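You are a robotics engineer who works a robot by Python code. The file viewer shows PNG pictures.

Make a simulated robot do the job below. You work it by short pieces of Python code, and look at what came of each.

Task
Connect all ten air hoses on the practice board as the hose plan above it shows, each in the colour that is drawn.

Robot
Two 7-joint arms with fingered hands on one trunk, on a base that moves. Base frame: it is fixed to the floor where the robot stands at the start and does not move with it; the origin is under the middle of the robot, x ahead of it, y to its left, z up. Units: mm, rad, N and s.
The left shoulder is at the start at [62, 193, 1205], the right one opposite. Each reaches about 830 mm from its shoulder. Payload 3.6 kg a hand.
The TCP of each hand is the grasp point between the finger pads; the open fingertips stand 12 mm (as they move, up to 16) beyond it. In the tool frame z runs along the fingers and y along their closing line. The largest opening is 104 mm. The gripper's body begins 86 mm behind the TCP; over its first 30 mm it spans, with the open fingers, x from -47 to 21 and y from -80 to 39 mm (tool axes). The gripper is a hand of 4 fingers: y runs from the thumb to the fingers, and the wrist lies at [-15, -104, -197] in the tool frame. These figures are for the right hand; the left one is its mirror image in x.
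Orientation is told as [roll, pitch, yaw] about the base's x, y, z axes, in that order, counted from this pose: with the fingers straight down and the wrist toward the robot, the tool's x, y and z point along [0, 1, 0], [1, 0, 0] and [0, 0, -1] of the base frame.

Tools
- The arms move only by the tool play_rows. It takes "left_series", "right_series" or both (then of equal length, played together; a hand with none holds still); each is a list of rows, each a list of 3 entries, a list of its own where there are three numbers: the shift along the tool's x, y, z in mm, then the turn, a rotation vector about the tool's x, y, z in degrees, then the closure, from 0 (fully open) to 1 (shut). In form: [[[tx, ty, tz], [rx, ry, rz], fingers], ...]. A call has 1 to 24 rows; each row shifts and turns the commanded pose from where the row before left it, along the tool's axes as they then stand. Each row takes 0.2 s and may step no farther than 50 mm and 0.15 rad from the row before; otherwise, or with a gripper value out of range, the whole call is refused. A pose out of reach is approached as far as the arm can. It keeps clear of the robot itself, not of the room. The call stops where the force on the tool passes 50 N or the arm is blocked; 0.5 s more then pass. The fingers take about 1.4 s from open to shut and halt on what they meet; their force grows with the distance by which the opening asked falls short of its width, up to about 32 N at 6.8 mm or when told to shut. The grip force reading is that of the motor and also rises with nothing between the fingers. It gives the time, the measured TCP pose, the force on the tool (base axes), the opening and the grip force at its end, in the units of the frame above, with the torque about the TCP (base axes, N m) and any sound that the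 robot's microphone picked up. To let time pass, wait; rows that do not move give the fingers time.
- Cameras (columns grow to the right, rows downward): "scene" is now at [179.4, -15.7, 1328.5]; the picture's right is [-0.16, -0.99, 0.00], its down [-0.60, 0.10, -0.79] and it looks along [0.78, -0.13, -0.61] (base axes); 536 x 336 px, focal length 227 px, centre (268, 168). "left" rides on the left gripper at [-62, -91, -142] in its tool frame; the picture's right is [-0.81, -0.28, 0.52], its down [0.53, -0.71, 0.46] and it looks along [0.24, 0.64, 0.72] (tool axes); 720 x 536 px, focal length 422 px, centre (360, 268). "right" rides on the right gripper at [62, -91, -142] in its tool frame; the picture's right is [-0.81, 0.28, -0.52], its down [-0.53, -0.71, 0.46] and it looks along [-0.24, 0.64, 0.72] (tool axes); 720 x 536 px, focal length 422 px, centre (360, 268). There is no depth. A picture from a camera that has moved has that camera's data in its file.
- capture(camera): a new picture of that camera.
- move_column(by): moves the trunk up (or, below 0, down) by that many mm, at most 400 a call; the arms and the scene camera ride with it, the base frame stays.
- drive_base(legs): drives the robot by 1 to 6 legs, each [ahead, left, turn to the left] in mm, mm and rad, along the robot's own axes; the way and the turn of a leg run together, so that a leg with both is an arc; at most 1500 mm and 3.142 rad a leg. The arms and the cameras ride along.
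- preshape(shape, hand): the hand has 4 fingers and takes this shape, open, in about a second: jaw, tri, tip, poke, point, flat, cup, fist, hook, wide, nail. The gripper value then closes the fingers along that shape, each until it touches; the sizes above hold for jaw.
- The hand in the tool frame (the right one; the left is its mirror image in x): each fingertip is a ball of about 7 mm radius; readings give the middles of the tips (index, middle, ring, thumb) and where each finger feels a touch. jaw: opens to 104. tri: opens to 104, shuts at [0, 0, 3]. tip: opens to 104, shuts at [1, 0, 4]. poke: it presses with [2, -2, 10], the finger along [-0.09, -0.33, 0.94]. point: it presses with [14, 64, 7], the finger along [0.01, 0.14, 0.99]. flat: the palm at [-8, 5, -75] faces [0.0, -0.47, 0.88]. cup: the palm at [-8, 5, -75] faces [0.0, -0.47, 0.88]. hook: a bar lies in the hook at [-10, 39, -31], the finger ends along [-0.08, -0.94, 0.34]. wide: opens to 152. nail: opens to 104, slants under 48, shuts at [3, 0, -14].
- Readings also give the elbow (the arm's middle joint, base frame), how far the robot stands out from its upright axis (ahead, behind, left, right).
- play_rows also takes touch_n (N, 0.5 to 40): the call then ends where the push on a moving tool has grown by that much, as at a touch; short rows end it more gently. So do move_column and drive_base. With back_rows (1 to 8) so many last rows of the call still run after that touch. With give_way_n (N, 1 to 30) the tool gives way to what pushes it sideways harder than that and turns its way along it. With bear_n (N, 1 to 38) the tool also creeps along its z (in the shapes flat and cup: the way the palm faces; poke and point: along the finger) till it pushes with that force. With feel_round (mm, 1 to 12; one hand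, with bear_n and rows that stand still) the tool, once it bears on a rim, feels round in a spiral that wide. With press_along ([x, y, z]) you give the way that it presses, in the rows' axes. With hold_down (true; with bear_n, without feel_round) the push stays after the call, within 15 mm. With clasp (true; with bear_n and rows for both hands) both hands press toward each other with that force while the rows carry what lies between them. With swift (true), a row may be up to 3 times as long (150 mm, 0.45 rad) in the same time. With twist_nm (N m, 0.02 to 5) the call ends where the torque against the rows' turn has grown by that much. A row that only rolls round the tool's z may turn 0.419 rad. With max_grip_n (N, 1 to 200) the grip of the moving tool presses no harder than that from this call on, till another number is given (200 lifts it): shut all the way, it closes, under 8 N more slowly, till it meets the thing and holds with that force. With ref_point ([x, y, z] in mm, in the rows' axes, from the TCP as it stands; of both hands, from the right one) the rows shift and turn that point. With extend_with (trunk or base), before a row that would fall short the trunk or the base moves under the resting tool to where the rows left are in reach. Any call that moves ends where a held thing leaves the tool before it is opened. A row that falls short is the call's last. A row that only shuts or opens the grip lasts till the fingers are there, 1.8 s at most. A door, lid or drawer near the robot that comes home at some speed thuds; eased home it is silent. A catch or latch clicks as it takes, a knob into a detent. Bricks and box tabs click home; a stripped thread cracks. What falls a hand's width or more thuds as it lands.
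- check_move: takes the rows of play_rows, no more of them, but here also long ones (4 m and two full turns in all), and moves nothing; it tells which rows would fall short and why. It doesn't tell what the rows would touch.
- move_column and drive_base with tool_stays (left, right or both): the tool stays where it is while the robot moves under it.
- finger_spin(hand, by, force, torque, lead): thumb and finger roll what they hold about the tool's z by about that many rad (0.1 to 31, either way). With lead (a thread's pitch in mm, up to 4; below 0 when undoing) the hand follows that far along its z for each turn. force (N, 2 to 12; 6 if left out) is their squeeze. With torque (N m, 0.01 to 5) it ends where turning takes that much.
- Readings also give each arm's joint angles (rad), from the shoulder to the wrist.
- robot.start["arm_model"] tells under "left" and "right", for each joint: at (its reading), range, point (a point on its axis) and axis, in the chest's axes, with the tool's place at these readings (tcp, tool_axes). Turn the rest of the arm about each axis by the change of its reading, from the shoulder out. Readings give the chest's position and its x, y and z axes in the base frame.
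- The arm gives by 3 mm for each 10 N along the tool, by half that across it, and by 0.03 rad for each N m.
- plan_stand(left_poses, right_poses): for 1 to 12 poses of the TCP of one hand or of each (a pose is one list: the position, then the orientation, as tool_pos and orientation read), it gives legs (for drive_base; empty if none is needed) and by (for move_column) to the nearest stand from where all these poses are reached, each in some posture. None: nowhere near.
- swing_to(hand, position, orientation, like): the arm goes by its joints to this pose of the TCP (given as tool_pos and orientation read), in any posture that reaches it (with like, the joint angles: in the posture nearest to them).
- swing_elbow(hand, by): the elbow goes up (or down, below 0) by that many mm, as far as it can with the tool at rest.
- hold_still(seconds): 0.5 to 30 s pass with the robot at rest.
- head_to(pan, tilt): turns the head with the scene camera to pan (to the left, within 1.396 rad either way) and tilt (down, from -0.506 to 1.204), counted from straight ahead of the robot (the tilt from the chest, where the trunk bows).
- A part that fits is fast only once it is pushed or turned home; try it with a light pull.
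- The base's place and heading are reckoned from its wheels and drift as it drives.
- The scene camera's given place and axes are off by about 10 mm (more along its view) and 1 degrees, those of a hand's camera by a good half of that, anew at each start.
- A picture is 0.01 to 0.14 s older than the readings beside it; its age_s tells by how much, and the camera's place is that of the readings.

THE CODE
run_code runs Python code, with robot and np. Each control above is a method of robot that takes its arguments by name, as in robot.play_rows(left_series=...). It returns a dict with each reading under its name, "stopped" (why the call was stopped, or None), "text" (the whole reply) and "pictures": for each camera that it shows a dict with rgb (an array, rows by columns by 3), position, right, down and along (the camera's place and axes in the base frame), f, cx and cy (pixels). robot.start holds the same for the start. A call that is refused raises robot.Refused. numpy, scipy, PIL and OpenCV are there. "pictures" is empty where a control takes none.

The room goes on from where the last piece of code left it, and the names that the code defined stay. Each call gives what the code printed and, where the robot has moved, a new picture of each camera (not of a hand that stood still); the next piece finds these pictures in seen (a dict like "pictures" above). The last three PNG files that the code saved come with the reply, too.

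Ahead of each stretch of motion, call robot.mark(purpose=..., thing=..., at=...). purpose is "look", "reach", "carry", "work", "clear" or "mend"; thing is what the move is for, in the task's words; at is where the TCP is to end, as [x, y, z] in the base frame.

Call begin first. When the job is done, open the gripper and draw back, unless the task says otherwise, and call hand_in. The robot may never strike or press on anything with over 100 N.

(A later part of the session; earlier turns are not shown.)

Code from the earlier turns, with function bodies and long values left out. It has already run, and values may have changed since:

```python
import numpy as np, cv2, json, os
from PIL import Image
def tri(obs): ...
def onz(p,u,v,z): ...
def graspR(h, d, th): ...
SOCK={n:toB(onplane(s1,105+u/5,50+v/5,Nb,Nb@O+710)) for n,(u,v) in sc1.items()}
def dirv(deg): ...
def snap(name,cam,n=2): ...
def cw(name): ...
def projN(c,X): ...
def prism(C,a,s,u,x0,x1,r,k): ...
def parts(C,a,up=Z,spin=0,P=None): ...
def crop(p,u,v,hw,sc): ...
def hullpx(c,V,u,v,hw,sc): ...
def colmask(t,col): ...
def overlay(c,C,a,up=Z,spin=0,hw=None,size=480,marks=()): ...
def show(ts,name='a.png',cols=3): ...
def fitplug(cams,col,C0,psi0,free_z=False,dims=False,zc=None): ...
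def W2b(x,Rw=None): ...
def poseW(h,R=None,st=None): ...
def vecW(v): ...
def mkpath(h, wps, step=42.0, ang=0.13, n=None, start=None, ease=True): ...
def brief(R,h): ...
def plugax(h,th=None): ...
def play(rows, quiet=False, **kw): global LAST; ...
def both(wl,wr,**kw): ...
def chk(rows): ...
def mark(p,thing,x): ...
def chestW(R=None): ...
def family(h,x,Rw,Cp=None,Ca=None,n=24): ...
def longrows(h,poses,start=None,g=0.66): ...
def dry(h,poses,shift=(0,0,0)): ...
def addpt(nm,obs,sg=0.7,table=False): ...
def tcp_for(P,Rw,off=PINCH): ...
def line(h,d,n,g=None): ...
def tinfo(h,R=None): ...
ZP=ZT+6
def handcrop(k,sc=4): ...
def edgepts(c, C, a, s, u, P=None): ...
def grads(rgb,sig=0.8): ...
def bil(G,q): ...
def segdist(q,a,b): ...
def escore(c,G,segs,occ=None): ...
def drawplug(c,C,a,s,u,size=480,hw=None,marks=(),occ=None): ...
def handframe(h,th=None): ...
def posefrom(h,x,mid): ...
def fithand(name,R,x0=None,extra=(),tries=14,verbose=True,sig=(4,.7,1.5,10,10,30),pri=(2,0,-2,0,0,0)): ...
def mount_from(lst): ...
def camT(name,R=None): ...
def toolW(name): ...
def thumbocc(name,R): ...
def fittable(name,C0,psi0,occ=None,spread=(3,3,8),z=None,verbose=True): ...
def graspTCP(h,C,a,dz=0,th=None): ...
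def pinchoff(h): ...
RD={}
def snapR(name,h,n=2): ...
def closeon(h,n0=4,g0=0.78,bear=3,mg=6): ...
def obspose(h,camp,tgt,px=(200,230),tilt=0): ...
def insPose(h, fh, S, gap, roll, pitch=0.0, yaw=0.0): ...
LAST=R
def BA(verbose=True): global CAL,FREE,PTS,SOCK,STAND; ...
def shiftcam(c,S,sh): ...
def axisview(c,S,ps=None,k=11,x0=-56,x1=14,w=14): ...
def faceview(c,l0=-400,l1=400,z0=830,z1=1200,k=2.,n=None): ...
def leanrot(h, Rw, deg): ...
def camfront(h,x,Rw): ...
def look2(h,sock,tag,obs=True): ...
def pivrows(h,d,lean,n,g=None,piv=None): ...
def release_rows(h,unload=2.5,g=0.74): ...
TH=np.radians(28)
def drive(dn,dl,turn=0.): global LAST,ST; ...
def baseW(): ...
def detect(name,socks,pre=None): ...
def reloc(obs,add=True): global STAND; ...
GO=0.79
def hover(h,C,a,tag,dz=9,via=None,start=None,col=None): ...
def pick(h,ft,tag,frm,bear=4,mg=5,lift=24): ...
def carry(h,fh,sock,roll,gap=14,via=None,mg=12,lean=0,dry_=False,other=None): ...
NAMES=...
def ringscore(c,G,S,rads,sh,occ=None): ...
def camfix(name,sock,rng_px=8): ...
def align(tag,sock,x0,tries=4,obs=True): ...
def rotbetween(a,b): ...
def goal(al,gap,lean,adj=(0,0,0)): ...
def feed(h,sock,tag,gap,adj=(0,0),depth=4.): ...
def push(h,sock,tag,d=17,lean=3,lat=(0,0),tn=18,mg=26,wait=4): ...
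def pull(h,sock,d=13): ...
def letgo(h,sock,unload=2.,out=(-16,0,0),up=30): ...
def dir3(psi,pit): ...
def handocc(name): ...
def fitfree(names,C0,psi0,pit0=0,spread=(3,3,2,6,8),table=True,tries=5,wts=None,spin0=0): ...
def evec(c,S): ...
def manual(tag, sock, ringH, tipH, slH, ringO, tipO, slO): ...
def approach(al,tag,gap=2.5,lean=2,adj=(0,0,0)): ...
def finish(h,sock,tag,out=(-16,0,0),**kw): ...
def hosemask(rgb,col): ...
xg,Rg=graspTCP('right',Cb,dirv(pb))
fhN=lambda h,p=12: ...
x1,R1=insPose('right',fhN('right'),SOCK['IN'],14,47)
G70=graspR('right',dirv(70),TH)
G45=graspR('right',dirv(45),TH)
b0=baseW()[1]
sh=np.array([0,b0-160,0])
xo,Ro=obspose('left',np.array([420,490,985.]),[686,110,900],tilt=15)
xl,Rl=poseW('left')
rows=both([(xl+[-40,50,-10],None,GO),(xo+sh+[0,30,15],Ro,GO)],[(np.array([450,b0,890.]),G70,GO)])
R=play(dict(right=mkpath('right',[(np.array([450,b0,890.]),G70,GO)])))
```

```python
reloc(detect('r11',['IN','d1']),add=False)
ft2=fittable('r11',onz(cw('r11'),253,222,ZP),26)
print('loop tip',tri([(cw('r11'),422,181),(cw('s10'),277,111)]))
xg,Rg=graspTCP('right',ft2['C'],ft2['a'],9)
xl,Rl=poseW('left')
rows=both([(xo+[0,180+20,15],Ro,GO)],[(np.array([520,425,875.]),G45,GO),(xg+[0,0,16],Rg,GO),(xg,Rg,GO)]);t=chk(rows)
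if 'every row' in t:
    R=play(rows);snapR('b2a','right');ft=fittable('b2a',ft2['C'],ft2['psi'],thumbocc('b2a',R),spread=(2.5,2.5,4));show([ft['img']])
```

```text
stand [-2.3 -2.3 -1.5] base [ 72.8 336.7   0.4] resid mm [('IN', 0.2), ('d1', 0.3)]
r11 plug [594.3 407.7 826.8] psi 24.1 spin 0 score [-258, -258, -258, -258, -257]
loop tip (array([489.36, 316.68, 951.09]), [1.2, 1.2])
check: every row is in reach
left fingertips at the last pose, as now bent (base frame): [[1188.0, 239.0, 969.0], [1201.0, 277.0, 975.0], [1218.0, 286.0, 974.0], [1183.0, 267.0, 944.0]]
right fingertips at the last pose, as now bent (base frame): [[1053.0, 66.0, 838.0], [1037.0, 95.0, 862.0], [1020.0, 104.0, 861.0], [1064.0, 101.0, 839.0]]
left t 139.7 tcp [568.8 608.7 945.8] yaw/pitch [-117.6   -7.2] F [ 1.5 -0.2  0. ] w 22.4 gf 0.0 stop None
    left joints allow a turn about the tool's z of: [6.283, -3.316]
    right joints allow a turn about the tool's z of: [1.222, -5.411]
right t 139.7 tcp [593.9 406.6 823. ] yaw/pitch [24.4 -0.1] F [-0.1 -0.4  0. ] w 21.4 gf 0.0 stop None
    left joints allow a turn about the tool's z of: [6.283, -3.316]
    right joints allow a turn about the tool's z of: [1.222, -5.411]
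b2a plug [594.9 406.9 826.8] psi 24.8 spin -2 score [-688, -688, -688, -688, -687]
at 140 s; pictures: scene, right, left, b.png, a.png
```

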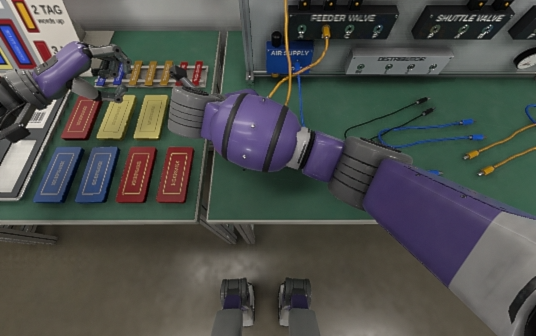

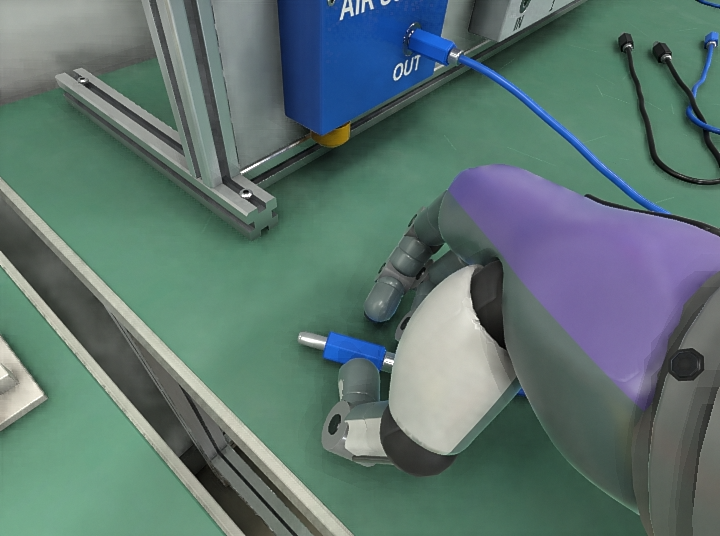

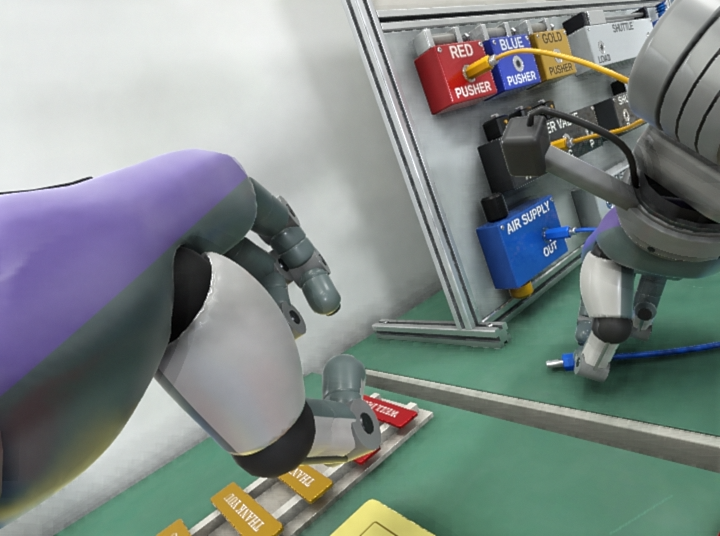

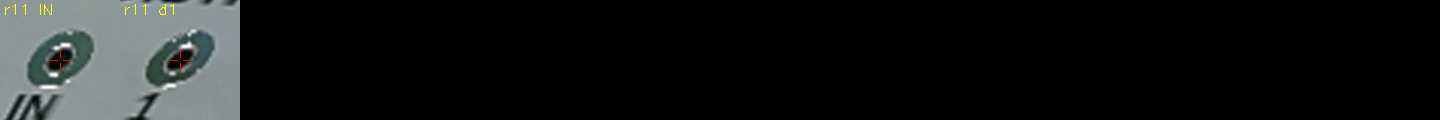

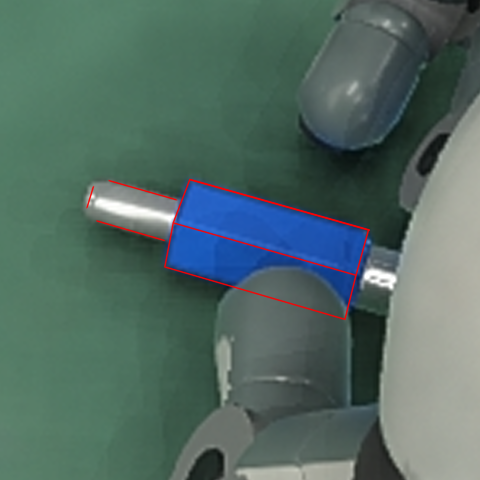

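```python
fh=pick('right',ft,'b2','b2a')
if LAST['right_grip_width']>3:
    mark('carry','blue hose plug to DISTRIBUTOR IN',SOCK['IN']-[18,0,0])
    rows=dict(right=mkpath('right',[(np.array([520,415,870.]),G45,1.),(np.array([448,345,875.]),graspR('right',dirv(62),TH),1.)],step=30))
    if 'every row' in chk(rows):
        R=play(rows,max_grip_n=10)
        if not R['stopped']:
            drive(0,160-baseW()[1]);snapR('r12','right');snapR('l26','left');snap('s11','scene',3);brief(LAST,'right')
```

```text
right t 142.2 tcp [591.7 406.3 814. ] yaw/pitch [24.3  0.1] F [-0.1 -2.9  3.7] w 10.2 gf 5.1 stop None
    right_touch: [[-0.1, 9.6, -10.6], -, -, [0.4, -10.7, -10.4]]
    right joints allow a turn about the tool's z of: [1.222, -5.585]
  tips W [593.9 394.8 826.6] [582.9 417.3 828.3] tool [3.6, 11.4, -12.4] [3.7, -13.7, -14.3] M [ 0.01  0.01 -0.04]
right t 143.2 tcp [591.4 408.9 836.8] yaw/pitch [24.3 -0.1] F [-0.8 -0.3  0. ] w 6.8 gf 2.5 stop None
    right_touch: [[2.7, 3.8, -8.0], -, -, [4.2, -8.6, -8.9]]
    right joints allow a turn about the tool's z of: [0.873, -5.411]
  tips W [592.  399.7 849.5] [582.4 419.7 852.4] tool [3.1, 8.6, -12.7] [4.0, -13.5, -15.5] M [-0.03  0.04 -0.02]
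along,left,up,yaw,pitch,spin [ 5.4  0.2 -1.7  2.3  0.8 -3.6]
along,left,up,yaw,pitch,spin [ 5.2  0.6 -2.5  1.6  4.2 -2.6]
check: every row is in reach
right fingertips at the last pose, as now bent (base frame): [[914.0, 126.0, 887.0], [883.0, 129.0, 917.0], [865.0, 125.0, 916.0], [907.0, 146.0, 889.0]]
right t 145.4 tcp [448.8 343.6 874.1] yaw/pitch [62.2 -0. ] F [ 0.3  0.3 -0.4] w 5.3 gf 4.7 stop None
    right_touch: [[1.9, 3.6, -9.5], -, -, [2.6, -6.8, -10.9]]
    right joints allow a turn about the tool's z of: [0.349, -6.283]
drive None [ 74.8 160.1   0.2]
right t 147.4 tcp [451.7 162.7 875.4] yaw/pitch [62.2 -0. ] F [-0.3 -0.3 -0.2] w 5.3 gf 4.6 stop None
    right_touch: [[2.4, 4.7, -8.6], -, -, [2.9, -6.4, -10.1]]
at 147 s; pictures: scene, right, left, a.png
```

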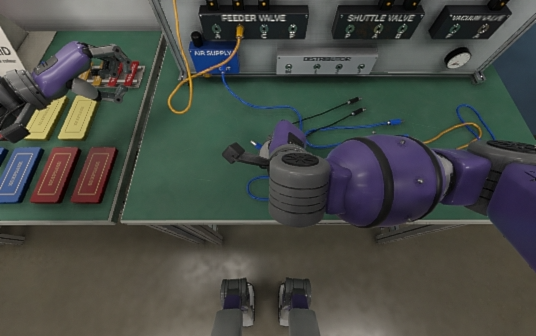

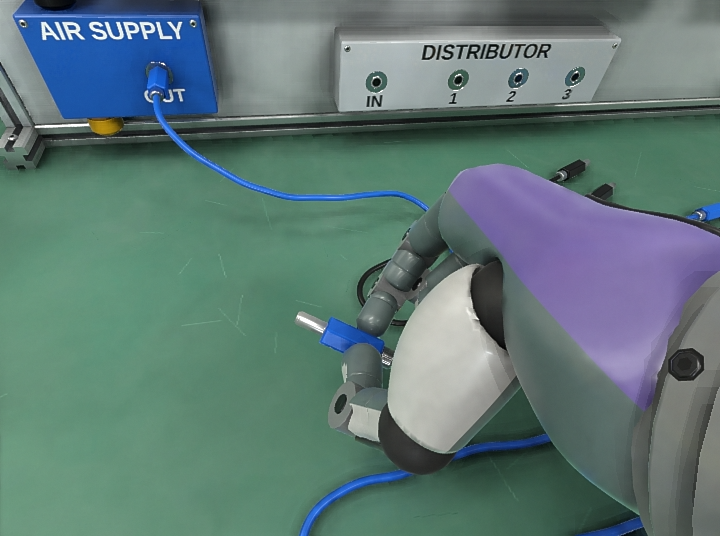

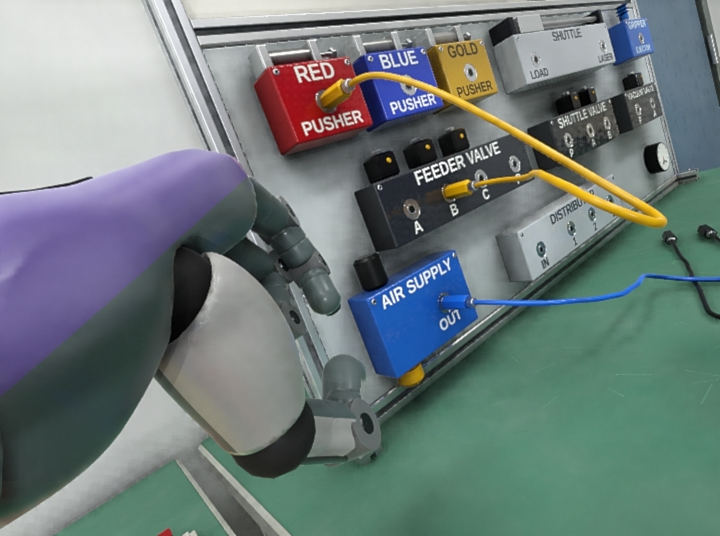

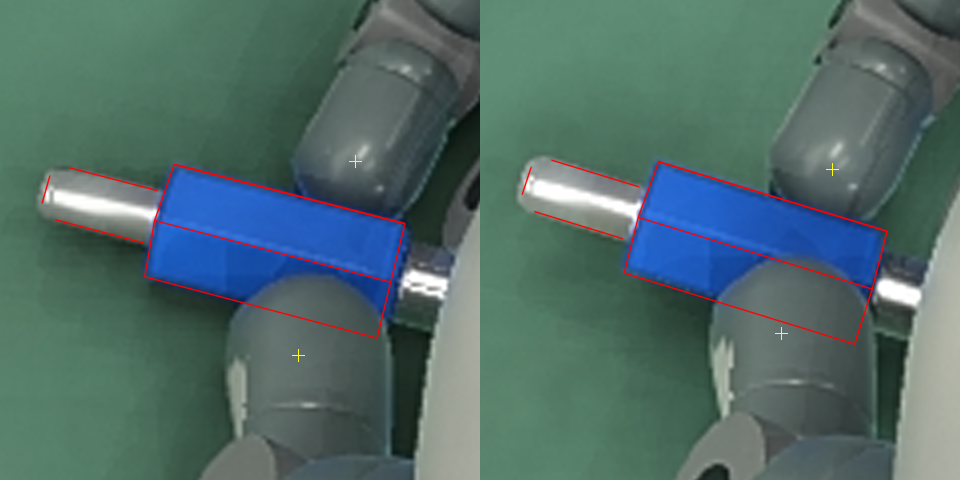

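```python
reloc(detect('r12',['IN','d1','d2','d3'])+detect('l26',['GOLD','fA','IN','LOAD','LASER','d1']))
fh=fithand('r12',RD['r12'],pri=(6,0,-4,0,12,0),sig=(4,.6,1.5,1.5,10,30),tries=4)
R=carry('right',fh,'IN',47,via=[(np.array([530,130,895.]),graspR('right',dirv(35),TH),1.)],lean=3,mg=10)
if R: show(look2('right','IN','b2p'),'c.png',cols=2)
```

```text
stand [ 0.1 -3.2 -4.3] base [ 77.6 161.    0. ] resid mm [('IN', 1.2), ('d1', 1.2), ('d2', 1.3), ('d3', 1.3), ('GOLD', 0.5), ('fA', 0.2), ('IN', 0.5), ('LOAD', 0.5), ('LASER', 0.6), ('d1', 0.4)]
   r12 -546.3 along,left,up,yaw,pitch,spin [ 7.  -0.4 -2.9 -0.9 15.6 -2.9]
   r12 -545.6 along,left,up,yaw,pitch,spin [ 7.1 -0.3 -2.8 -0.8 16.  -3.1]
cam front at home (np.float64(704.1), array([  54., 1066.]))
check: every row is in reach
right fingertips at the last pose, as now bent (base frame): [[877.0, -176.0, 876.0], [846.0, -176.0, 911.0], [833.0, -163.0, 914.0], [885.0, -166.0, 892.0]]
right t 151.2 tcp [641.1 109.1 873.3] yaw/pitch [ 9.7 -7.9] F [ 0.6 -0.   0. ] w 5.4 gf 4.6 stop None
    right_touch: [[2.1, 4.0, -8.8], -, -, [2.0, -6.7, -10.3]]
    right joints allow a turn about the tool's z of: [1.047, -6.283]
  tips W [641.3  92.3 875.3] [639.9 106.7 893. ] tool [3.7, 10.0, -13.2] [3.0, -12.8, -14.9] M [ 0.01  0.02 -0.08]
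[1.307, 0.499, -0.979, 1.609, 0.902, -1.503, 2.604]
at 151 s; pictures: scene, right, b.png, c.png
```

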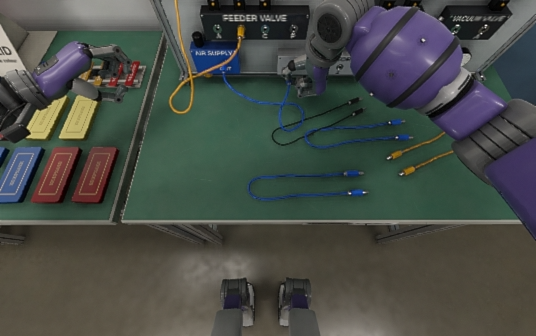

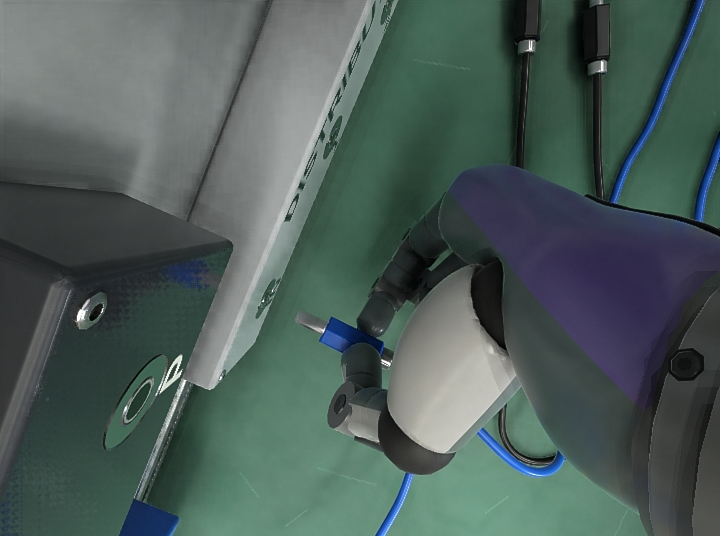

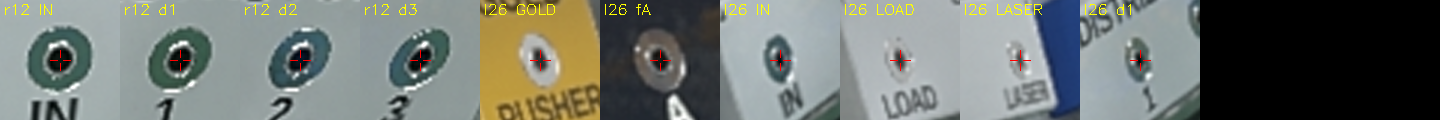

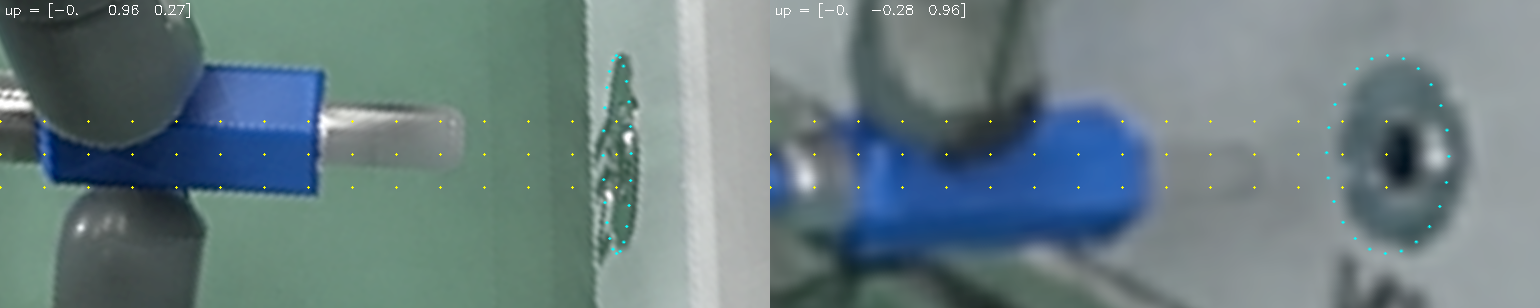

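```python
al=manual('b2p','IN',(621,154),(463,139),-2.6,(1404,155),(1255,169),4.0)
approach(al,'b2q',lean=3)
```

```text
tip-S [-14.4   1.7  -0.9] gap by observer 13.5 yaw,pitch [-3.6  3.1] in hand yaw,pitch [-0.8 17.4]
cam front at home (np.float64(710.8), array([  54., 1066.]))
check: every row is in reach
right fingertips at the last pose, as now bent (base frame): [[884.0, -187.0, 877.0], [852.0, -188.0, 913.0], [839.0, -176.0, 916.0], [892.0, -176.0, 894.0]]
right t 152.8 tcp [653.8 104.4 874.1] yaw/pitch [11. -9.] F [0.1 0.1 0.1] w 5.4 gf 3.9 stop None
    right_touch: [[3.1, 4.1, -8.9], -, -, [1.6, -7.7, -11.3]]
    right joints allow a turn about the tool's z of: [1.396, -6.283]
[1.335, 0.48, -0.97, 1.532, 0.934, -1.503, 2.534]
at 153 s; pictures: scene, right, c.png
```

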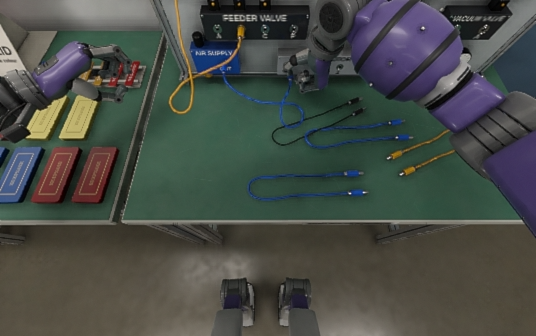

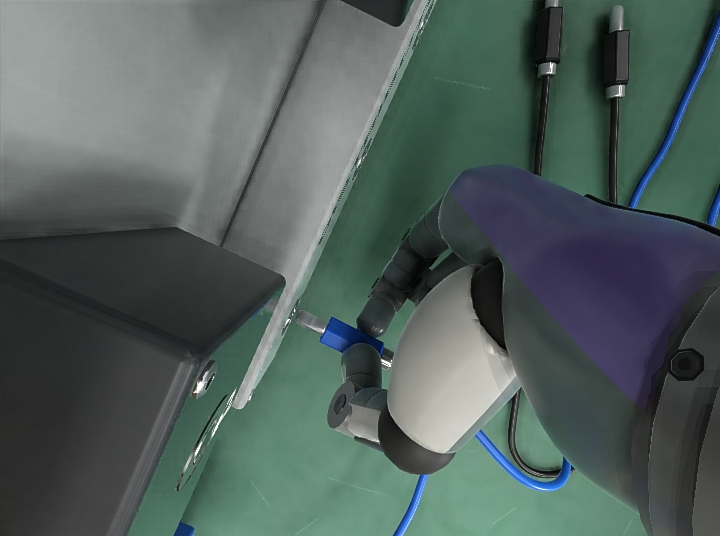

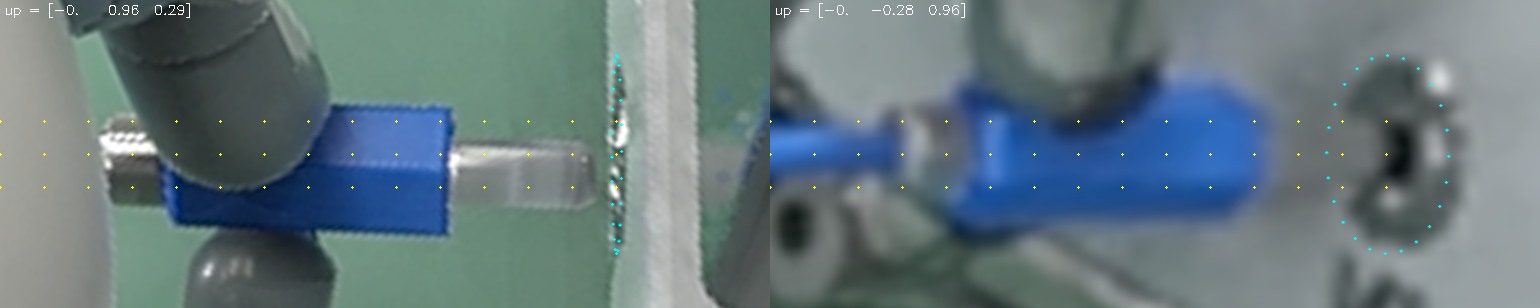

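```python
def feed(h,sock,tag,gap,adj=(0,0),depth=4.):
    mark('work','hose plug into '+NAMES[sock],poseW(h)[0]+[gap+12,0,0])
    k=2 if np.hypot(*adj)>.8 else 1;n=int(np.ceil((gap+depth-.6)/1.5))
    R=play({h:line(h,[.6,adj[0],adj[1]],k)+line(h,[gap+depth-.6,0,0],n)},touch_n=3);tinfo(h)
    ims=look2(h,sock,tag);show(ims,cols=2);return ims
feed('right','IN','b2r',2.2,(1.4,.1));
```

```text
right t 154.4 tcp [657.8 105.4 875.2] yaw/pitch [11. -9.] F [-1.   0.7 -0.6] w 5.4 gf 4.2 stop None
    right_touch: [[2.4, 4.7, -8.6], -, -, [2.4, -6.9, -9.4]]
    right joints allow a turn about the tool's z of: [1.222, -3.84]
  tips W [658.4  88.6 877.2] [656.6 103.8 895.2] tool [3.7, 10.0, -13.2] [2.6, -13.6, -14.6] M [ 0.01 -0.04 -0.03]
at 154 s; pictures: scene, right, a.png
```

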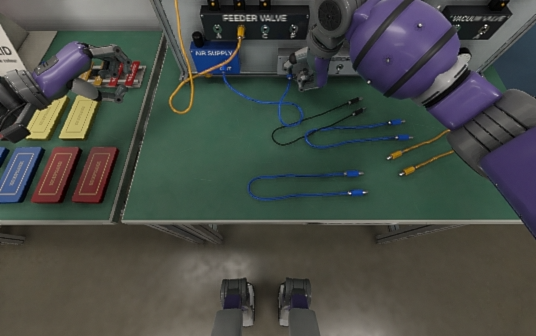

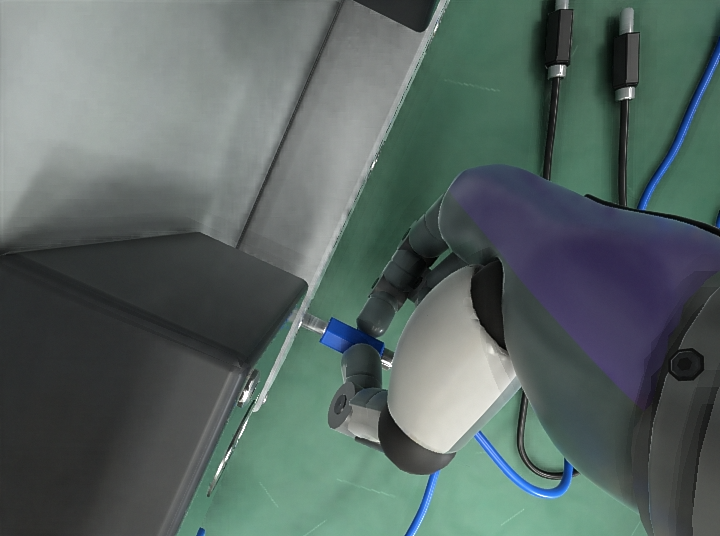

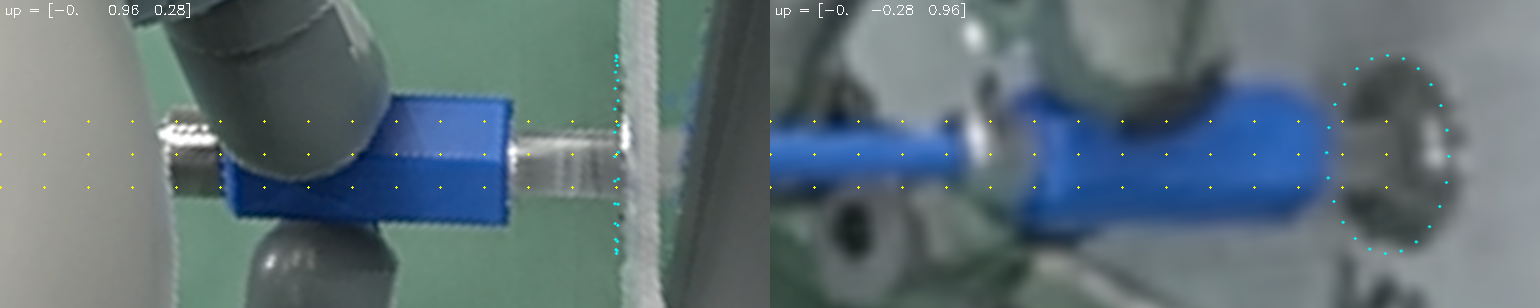

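```python
w=finish('right','IN','b2s',out=(-36,0,0),d=17.5,lean=4,lat=(-.6,.8))
if w:
    R=play(dict(right=mkpath('right',[w],step=20)))
    snap('s12','scene',4);snapR('r13','right')
```

```text
right t 157.9 tcp [670.4 106.  874. ] yaw/pitch [ 8.5 -7. ] F [-14.4  -0.1  -2. ] w 4.0 gf 25.9 stop None
    right_touch: [[3.3, 4.0, -8.5], -, -, [2.5, -7.2, -9.1]]
    right joints allow a turn about the tool's z of: [1.222, -3.665]
    heard: snap
  tips W [670.9  90.4 876.4] [667.5 102.3 892.3] tool [4.2, 8.9, -12.3] [1.8, -10.9, -15.3] M [ 0.02 -0.05 -0.09]
right t 159.2 tcp [669.5 107.2 874.8] yaw/pitch [ 8.6 -6.6] F [ 7.9  2.3 -2.7] w 2.9 gf 25.9 stop None
    right_touch: [[6.3, 3.7, -8.6], -, -, [4.8, -7.3, -9.5]]
    right joints allow a turn about the tool's z of: [1.047, -6.283]
  hand moved [-0.9  1.2  0.8]
right t 161.3 tcp [642.3  87.4 895.8] yaw/pitch [ 8.2 -6.3] F [ 0.4 -0.4 -0.2] w 26.6 gf 0.1 stop None
    right joints allow a turn about the tool's z of: [1.047, -6.283]
at 161 s; pictures: scene, right, a.png
```

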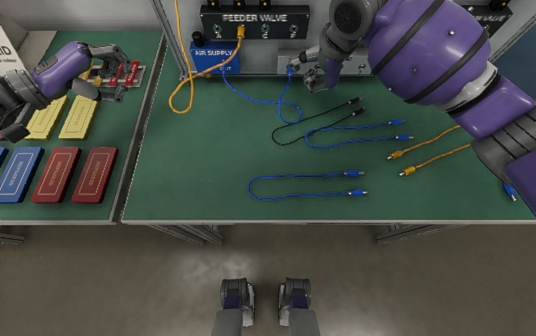

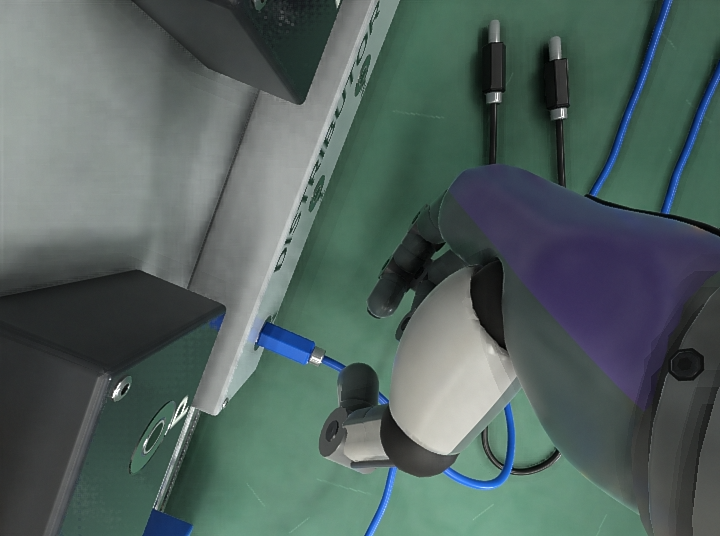

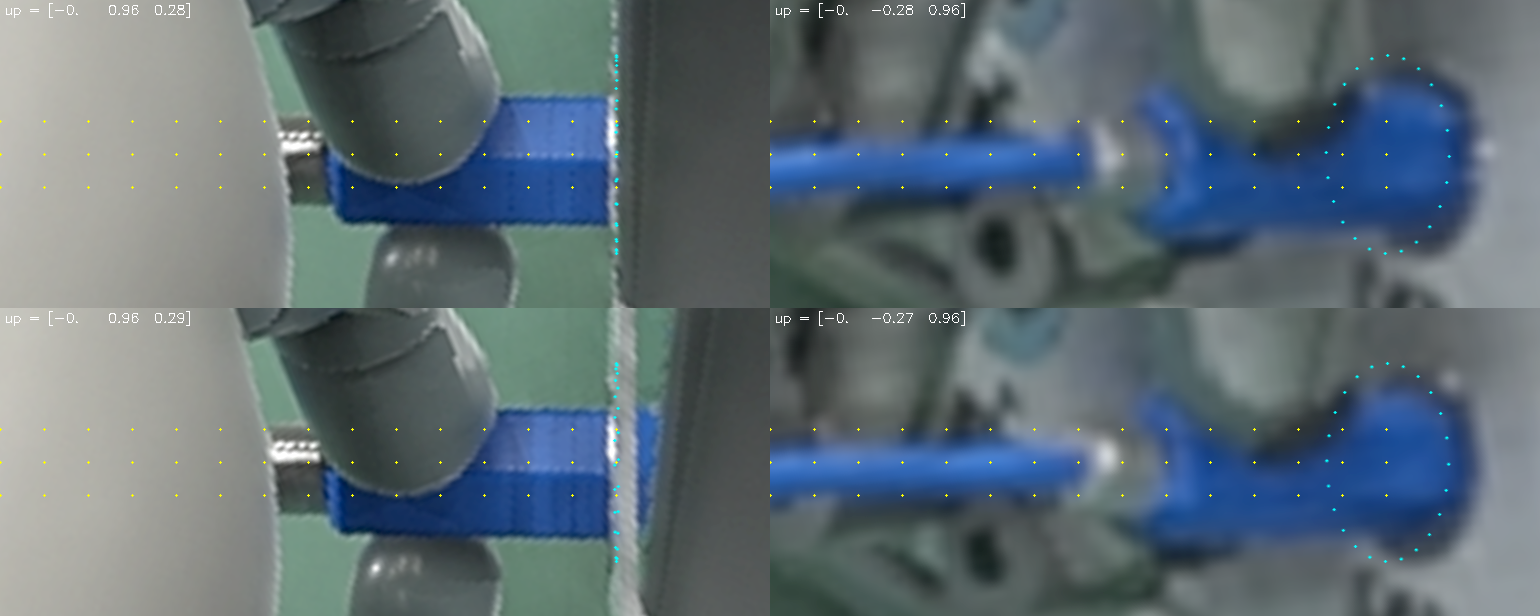

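```python
b0=baseW()[1];BT=-310.;sh=np.array([0,b0-BT,0])
xo,Ro=obspose('right',np.array([440,-520,1020.]),[686,-290,1010],tilt=15);print(xo,xo+Ro@[-15,-104,-197])
xl,Rl=poseW('left');xr,Rr=poseW('right')
rows=both([(np.array([435,xl[1]-10,945.]),Rl,GO)],[(xr+[-40,-20,25],None,GO),(xo+sh,Ro,GO)]);print(len(rows['left']))
kb=[fittable('r13',onz(cw('r13'),u,v,ZP),-65) for u,v in ((494,67),(558,84))];show([k['img'] for k in kb])
if 'every row' in chk(rows):
    mark('reach','black hose plug for VACUUM VALVE A',kb[1]['C'])
    R=play(rows)
    if not R['stopped']: drive(0,BT-b0);snapR('r14','right');snapR('l27','left');snap('s13','scene',3)
```

```text
[ 608.48 -465.37  989.68] [ 446.4  -615.25 1023.08]
21
r13 plug [629.5 -72.9 826.8] psi -66.6 spin 6 score [-532, -531, -529, -502, -501]
r13 plug [593.5 -77.4 826.8] psi -61.8 spin 6 score [-568, -564, -563, -562, -562]
check: every row is in reach
left fingertips at the last pose, as now bent (base frame): [[956.0, 198.0, 968.0], [969.0, 237.0, 974.0], [986.0, 245.0, 973.0], [951.0, 227.0, 943.0]]
right fingertips at the last pose, as now bent (base frame): [[797.0, -218.0, 1013.0], [755.0, -223.0, 1012.0], [744.0, -238.0, 1011.0], [772.0, -206.0, 983.0]]
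left t 166.1 tcp [434.8 419.3 944.1] yaw/pitch [-117.5   -7.2] F [-0.1  0.4  0.4] w 22.4 gf 0.1 stop None
    left joints allow a turn about the tool's z of: [3.84, -1.047]
    right joints allow a turn about the tool's z of: [0.0, 0.0]
right t 166.1 tcp [607.7  10.  989.2] yaw/pitch [104.8  -3.1] F [ 0.1 -0.6 -0.8] w 21.3 gf 0.1 stop None
    left joints allow a turn about the tool's z of: [3.84, -1.047]
    right joints allow a turn about the tool's z of: [0.0, 0.0]
drive None [  77.  -328.4    0.5]
at 171 s; pictures: scene, right, left, a.png
```

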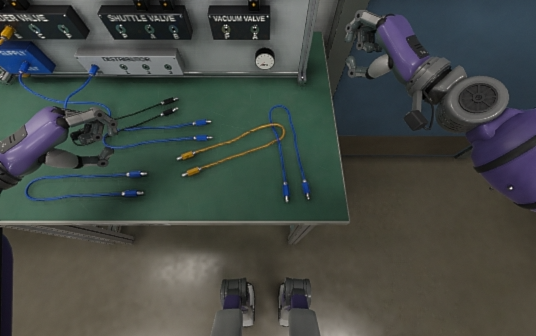

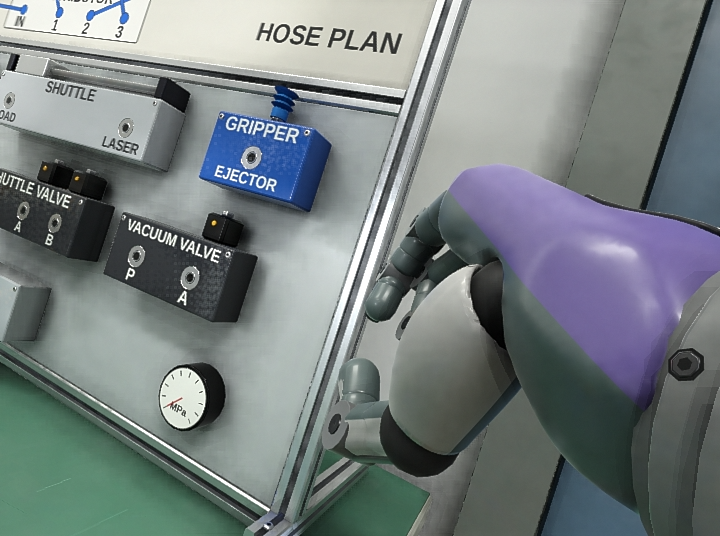

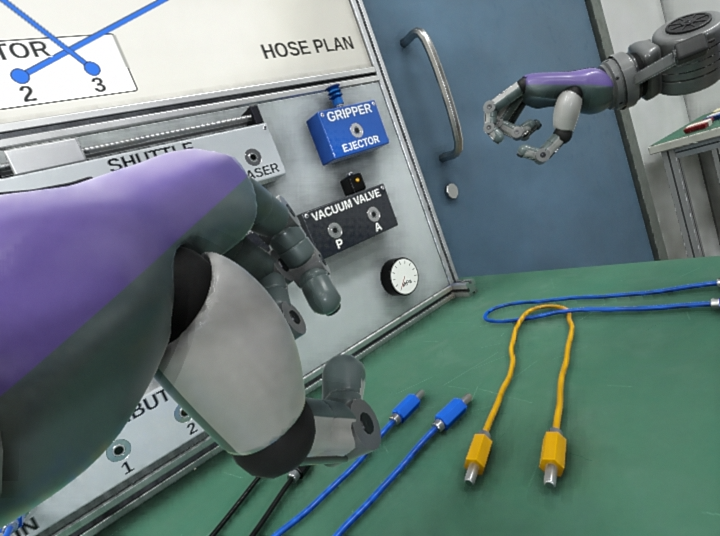

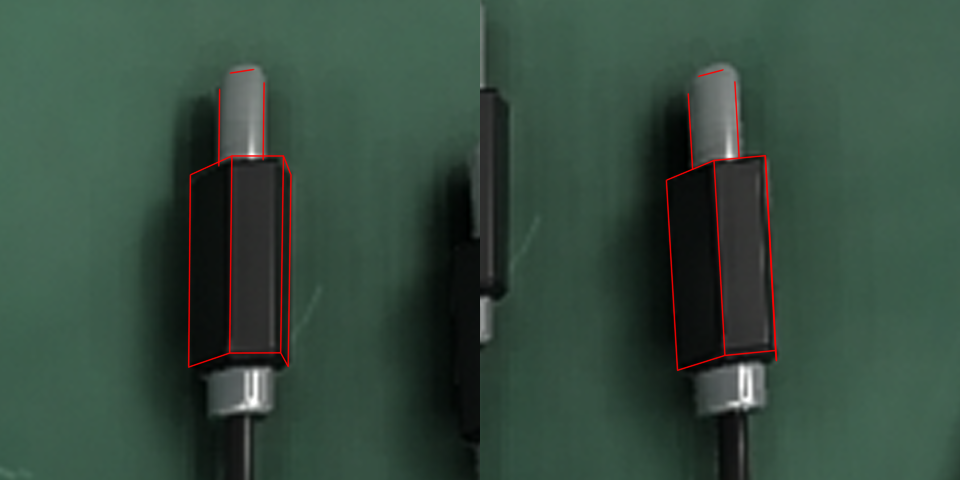

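```python
reloc(detect('r14',['GRIP','LASER','vP','vA','sA','sB'])+detect('l27',['GRIP','LASER','vP','vA','d1']))
ft=hover('left',kb[1]['C'],kb[1]['a'],'k1a',start=toolW('l27'))
```

```text
stand [  2.4  -1.1 -14.7] base [  75.9 -319.9   -0.1] resid mm [('GRIP', 1.3), ('LASER', 1.5), ('vP', 2.2), ('vA', 2.2), ('sA', 2.3), ('sB', 2.3), ('GRIP', 0.5), ('LASER', 0.3), ('vP', 0.1), ('vA', 0.2), ('d1', 0.4)]
check: every row is in reach
left fingertips at the last pose, as now bent (base frame): [[741.0, -267.0, 837.0], [727.0, -236.0, 861.0], [728.0, -218.0, 861.0], [705.0, -256.0, 838.0]]
left t 173.6 tcp [591.8 -76.7 823.6] yaw/pitch [-61.8   0. ] F [ 0.3 -0.5  0.7] w 22.5 gf 0.0 stop None
    left joints allow a turn about the tool's z of: [0.698, -2.269]
k1a plug [592.7 -78.3 826.8] psi -63.0 spin 3 score [-402, -402, -379, -338, -337]
at 174 s; pictures: scene, left, b.png, a.png
```

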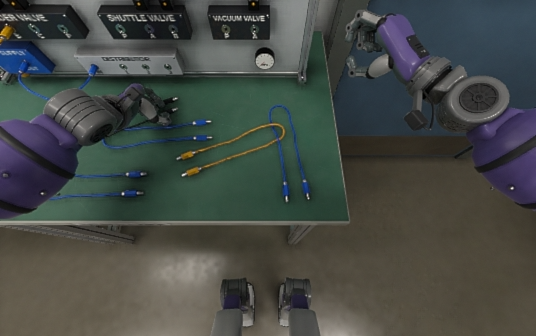

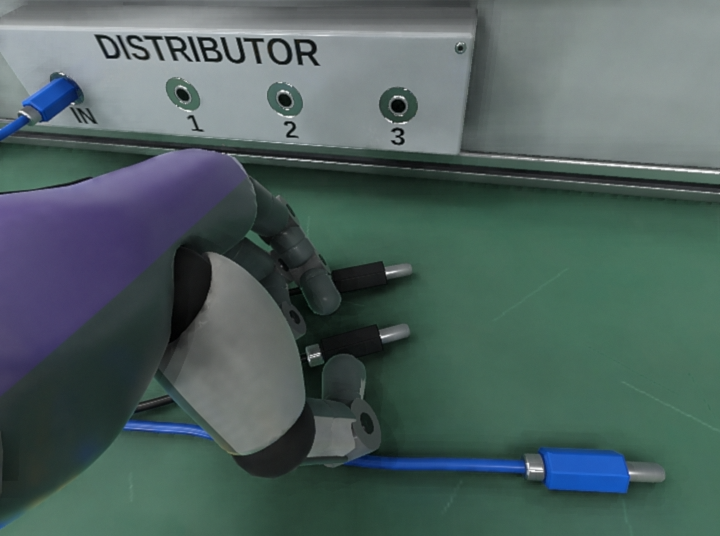

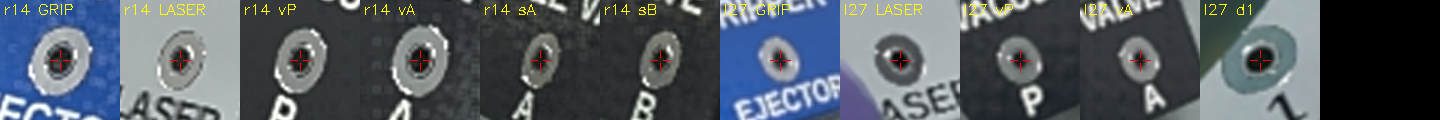

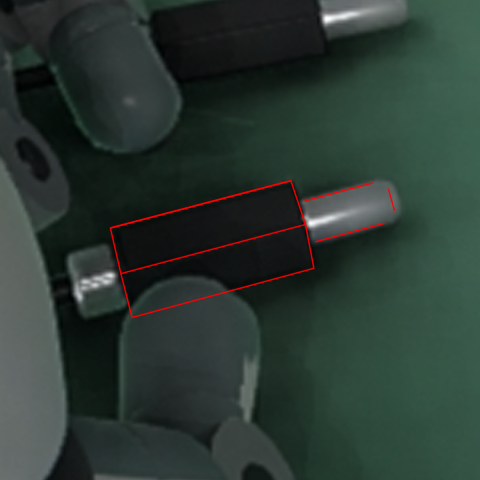

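```python
fh=pick('left',ft,'k1','k1a')
```

```text
left t 177.6 tcp [592.2 -76.9 815.5] yaw/pitch [-63.2   0. ] F [0.7 0.1 4.3] w 7.2 gf 4.8 stop None
    left_touch: [[-3.4, 5.0, -10.8], -, -, [-3.7, -7.4, -11.4]]
    left joints allow a turn about the tool's z of: [0.698, -2.269]
  tips W [598.5 -70.6 830.8] [578.6 -78.6 830. ] tool [-4.8, 8.5, -14.8] [-2.8, -12.9, -15.0] M [ 0.    0.01 -0.04]
left t 178.7 tcp [591.3 -76.8 837.6] yaw/pitch [-63.1   0. ] F [-0.1 -0.9 -0.3] w 6.8 gf 3.6 stop None
    left_touch: [[-2.6, 4.4, -10.7], -, -, [-2.1, -6.8, -10.8]]
    left joints allow a turn about the tool's z of: [0.698, -2.269]
  tips W [597.7 -70.6 852.9] [577.7 -78.6 852.1] tool [-4.8, 8.5, -14.8] [-2.8, -12.9, -15.0] M [ 0.03 -0.    0.01]
along,left,up,yaw,pitch,spin [ 5.8 -0.6 -3.7 -1.7  3.   4.3]
along,left,up,yaw,pitch,spin [ 5.8 -0.7 -4.4 -2.1  8.8 -0.4]
at 179 s; pictures: scene, left, a.png
```

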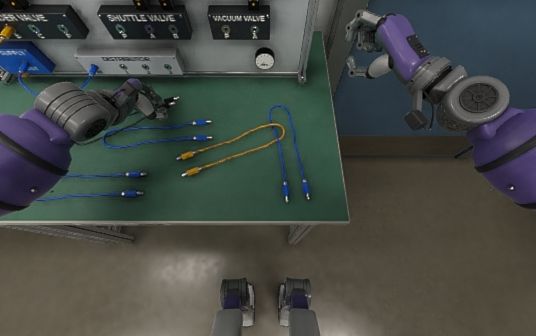

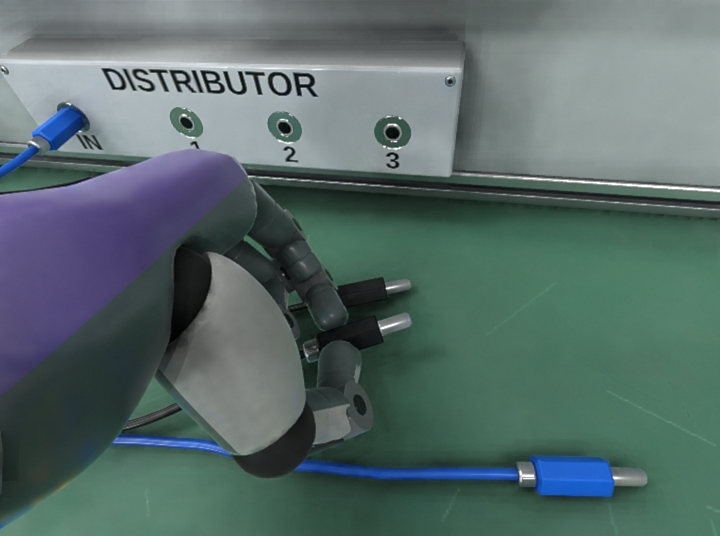

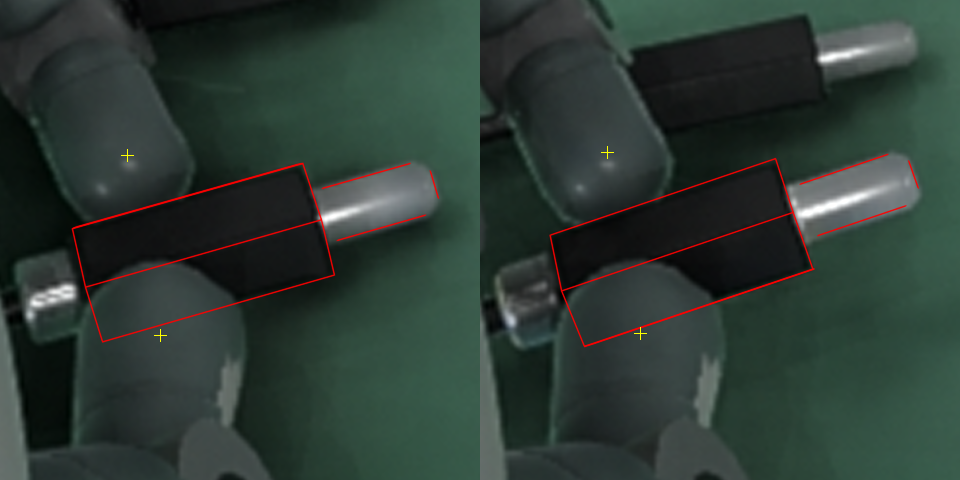

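```python
def withpitch(h,fh,p):
    x_=fh['x'].copy();x_[4]=max(x_[4],p);x_[3]*=.5;ps=posefrom(h,x_,fh['mid']);return dict(fh,x=x_,a=ps[1],tip=ps[0]+ps[1]*25.25)
R=carry('left',withpitch('left',fh,13),'vA',35,via=[(np.array([598,-185,865.]),graspR('left',dirv(-65),TH),1.),(np.array([592,-280,935.]),graspR('left',dirv(-32),TH),1.)],lean=2,mg=8)
if R: show(look2('left','vA','k1p'),'c.png',cols=2)
```

```text
cam front at home (np.float64(704.0), array([-293., 1169.]))
check: every row is in reach
left fingertips at the last pose, as now bent (base frame): [[613.0, -456.0, 976.0], [601.0, -433.0, 1012.0], [588.0, -421.0, 1016.0], [600.0, -468.0, 989.0]]
left t 184.4 tcp [ 642.8 -305.9  968.5] yaw/pitch [-5.8 -9.5] F [-0.5  0.9  0.2] w 6.2 gf 3.3 stop None
    left_touch: [[-0.8, 4.7, -9.2], -, -, [-3.0, -7.9, -11.2]]
    left joints allow a turn about the tool's z of: [6.283, -0.349]
  tips W [ 643.  -290.1  976.5] [ 641.3 -308.   988.3] tool [-4.8, 8.5, -14.8] [-2.8, -12.9, -15.0] M [-0.02  0.01 -0.03]
[1.644, 0.354, -1.145, 1.597, 0.988, -1.81, 2.817]
at 184 s; pictures: scene, left, c.png
```

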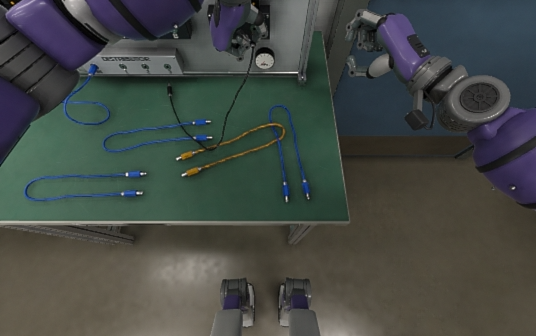

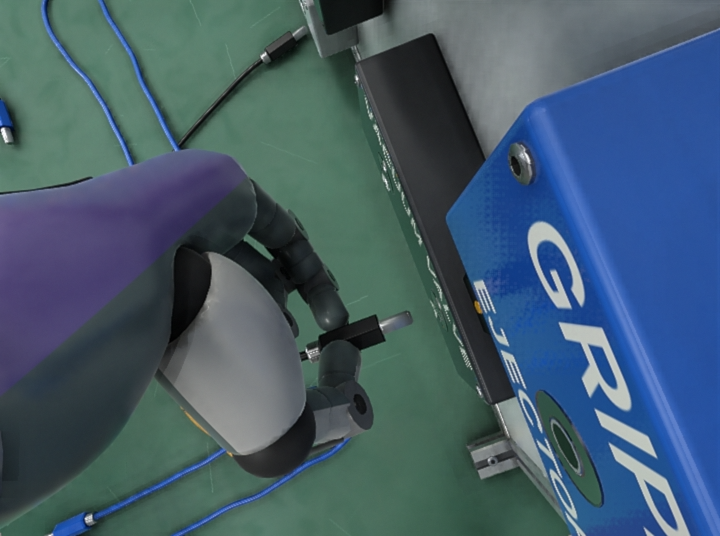

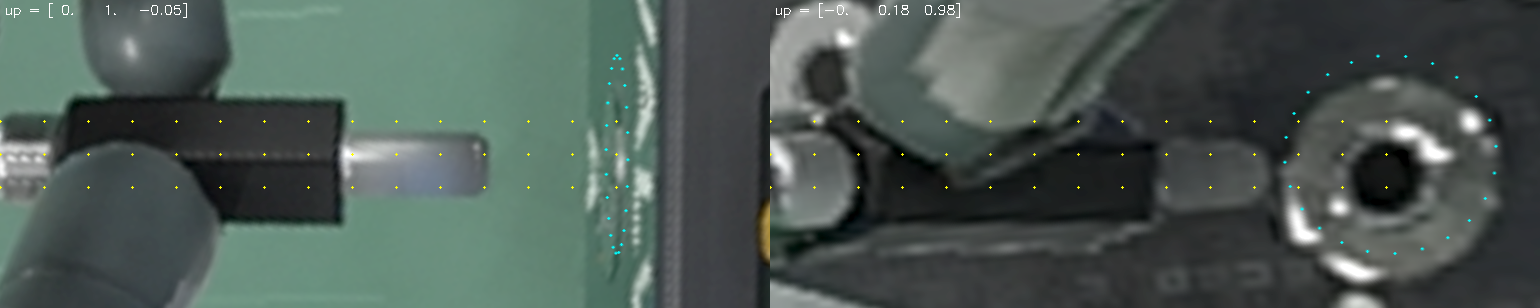

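```python
def ringstrip(name,sock,k=14):
    c=cw(name);S=SOCK[sock];e=evec(c,S);xx,yy=np.meshgrid(np.arange(-6,6,1/(k*2.5)),np.arange(14,-14,-1/11));Q=projN(c,S+xx[...,None]*np.array([1.,0,0])+yy[...,None]*e)
    im=cv2.remap(c['rgb'].astype(np.float32),(Q[...,0]-.5).astype(np.float32),(Q[...,1]-.5).astype(np.float32),cv2.INTER_CUBIC)
    m=np.median(im,(0,1));sd=np.median(np.abs(im-m))*1.5+2;im=np.clip(128+(im-m)/sd*45,0,255).astype(np.uint8)
    for y in range(-12,13,3): cv2.line(im,(0,154-11*y),(10,154-11*y),(255,255,0),1)
    cv2.line(im,(210,0),(210,10),(255,255,0),1);return im
snapR('k1ph','left',8)
S=SOCK['GRIP'];c=cw('k1ph');show([np.hstack([ringstrip('k1ph','vA'),axisview(c,S,x0=-20,x1=20)[:308]])])
```

```text
at 184 s; pictures: a.png
```

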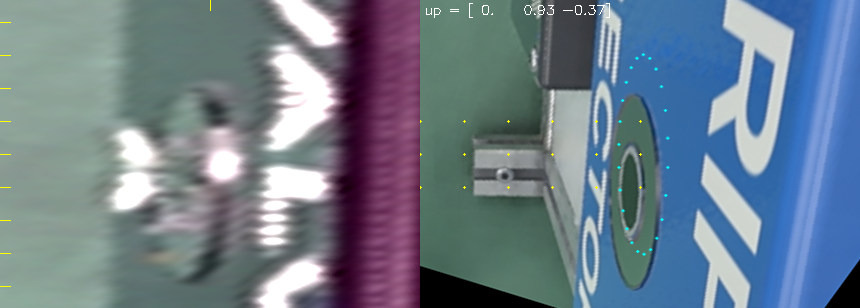

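```python
def look2(h,sock,tag,obs=True):
    oh='right' if h=='left' else 'left';S=SOCK[sock]
    snapR(tag+'h',h,5);ims=[axisview(cw(tag+'h'),S)]
    if obs: snapR(tag+'o',oh,4);ims.append(axisview(cw(tag+'o'),S))
    return ims
def show2(h,sock,tag):
    ims=look2(h,sock,tag);st=ringstrip(tag+'h',sock);pad=np.zeros((308,1540,3),np.uint8);pad[:,406:406+st.shape[1]]=st
    o=ims[1].astype(float);m=np.median(o[100:210,380:620],(0,1));pad[:,830:]=np.clip(128+(o-m)*2.5,0,255)[:,60:]
    Image.fromarray(np.vstack([np.hstack(ims),pad])).save('c.png')
def approach(al,tag,gap=2.5,lean=2,adj=(0,0,0)):
    h=al['h'];xA,RA=goal(al,gap,lean,adj);print('cam front at home',camfront(h,xA+[gap+13,0,0],RA))
    rows={h:mkpath(h,[(xA,RA,1.)],start=al['pose'],step=6,ang=.05)}
    if 'every row' not in chk(rows): return
    R=play(rows);print(R[h+'_joint angles']);show2(h,al['sock'],tag)
al=manual('k1p','vA',(612,184),(487,166),-.5,(1386,178),(1268,173),2.0)
approach(al,'k1q',lean=2)
```

```text
tip-S [-11.4   1.6   0.2] gap by observer 10.7 yaw,pitch [-0.4  2.1] in hand yaw,pitch [-2.2 12.6]
cam front at home (np.float64(705.3), array([-294., 1168.]))
check: every row is in reach
left fingertips at the last pose, as now bent (base frame): [[617.0, -463.0, 976.0], [606.0, -440.0, 1012.0], [592.0, -430.0, 1016.0], [605.0, -476.0, 989.0]]
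left t 185.4 tcp [ 652.  -308.2  969.3] yaw/pitch [ -4.2 -10. ] F [-0.3  0.9 -0.3] w 6.2 gf 3.4 stop None
    left_touch: [[-1.6, 4.0, -8.8], -, -, [-3.3, -8.3, -10.8]]
    left joints allow a turn about the tool's z of: [6.283, -0.349]
[1.653, 0.326, -1.143, 1.539, 0.983, -1.808, 2.82]
at 185 s; pictures: scene, left, c.png
```

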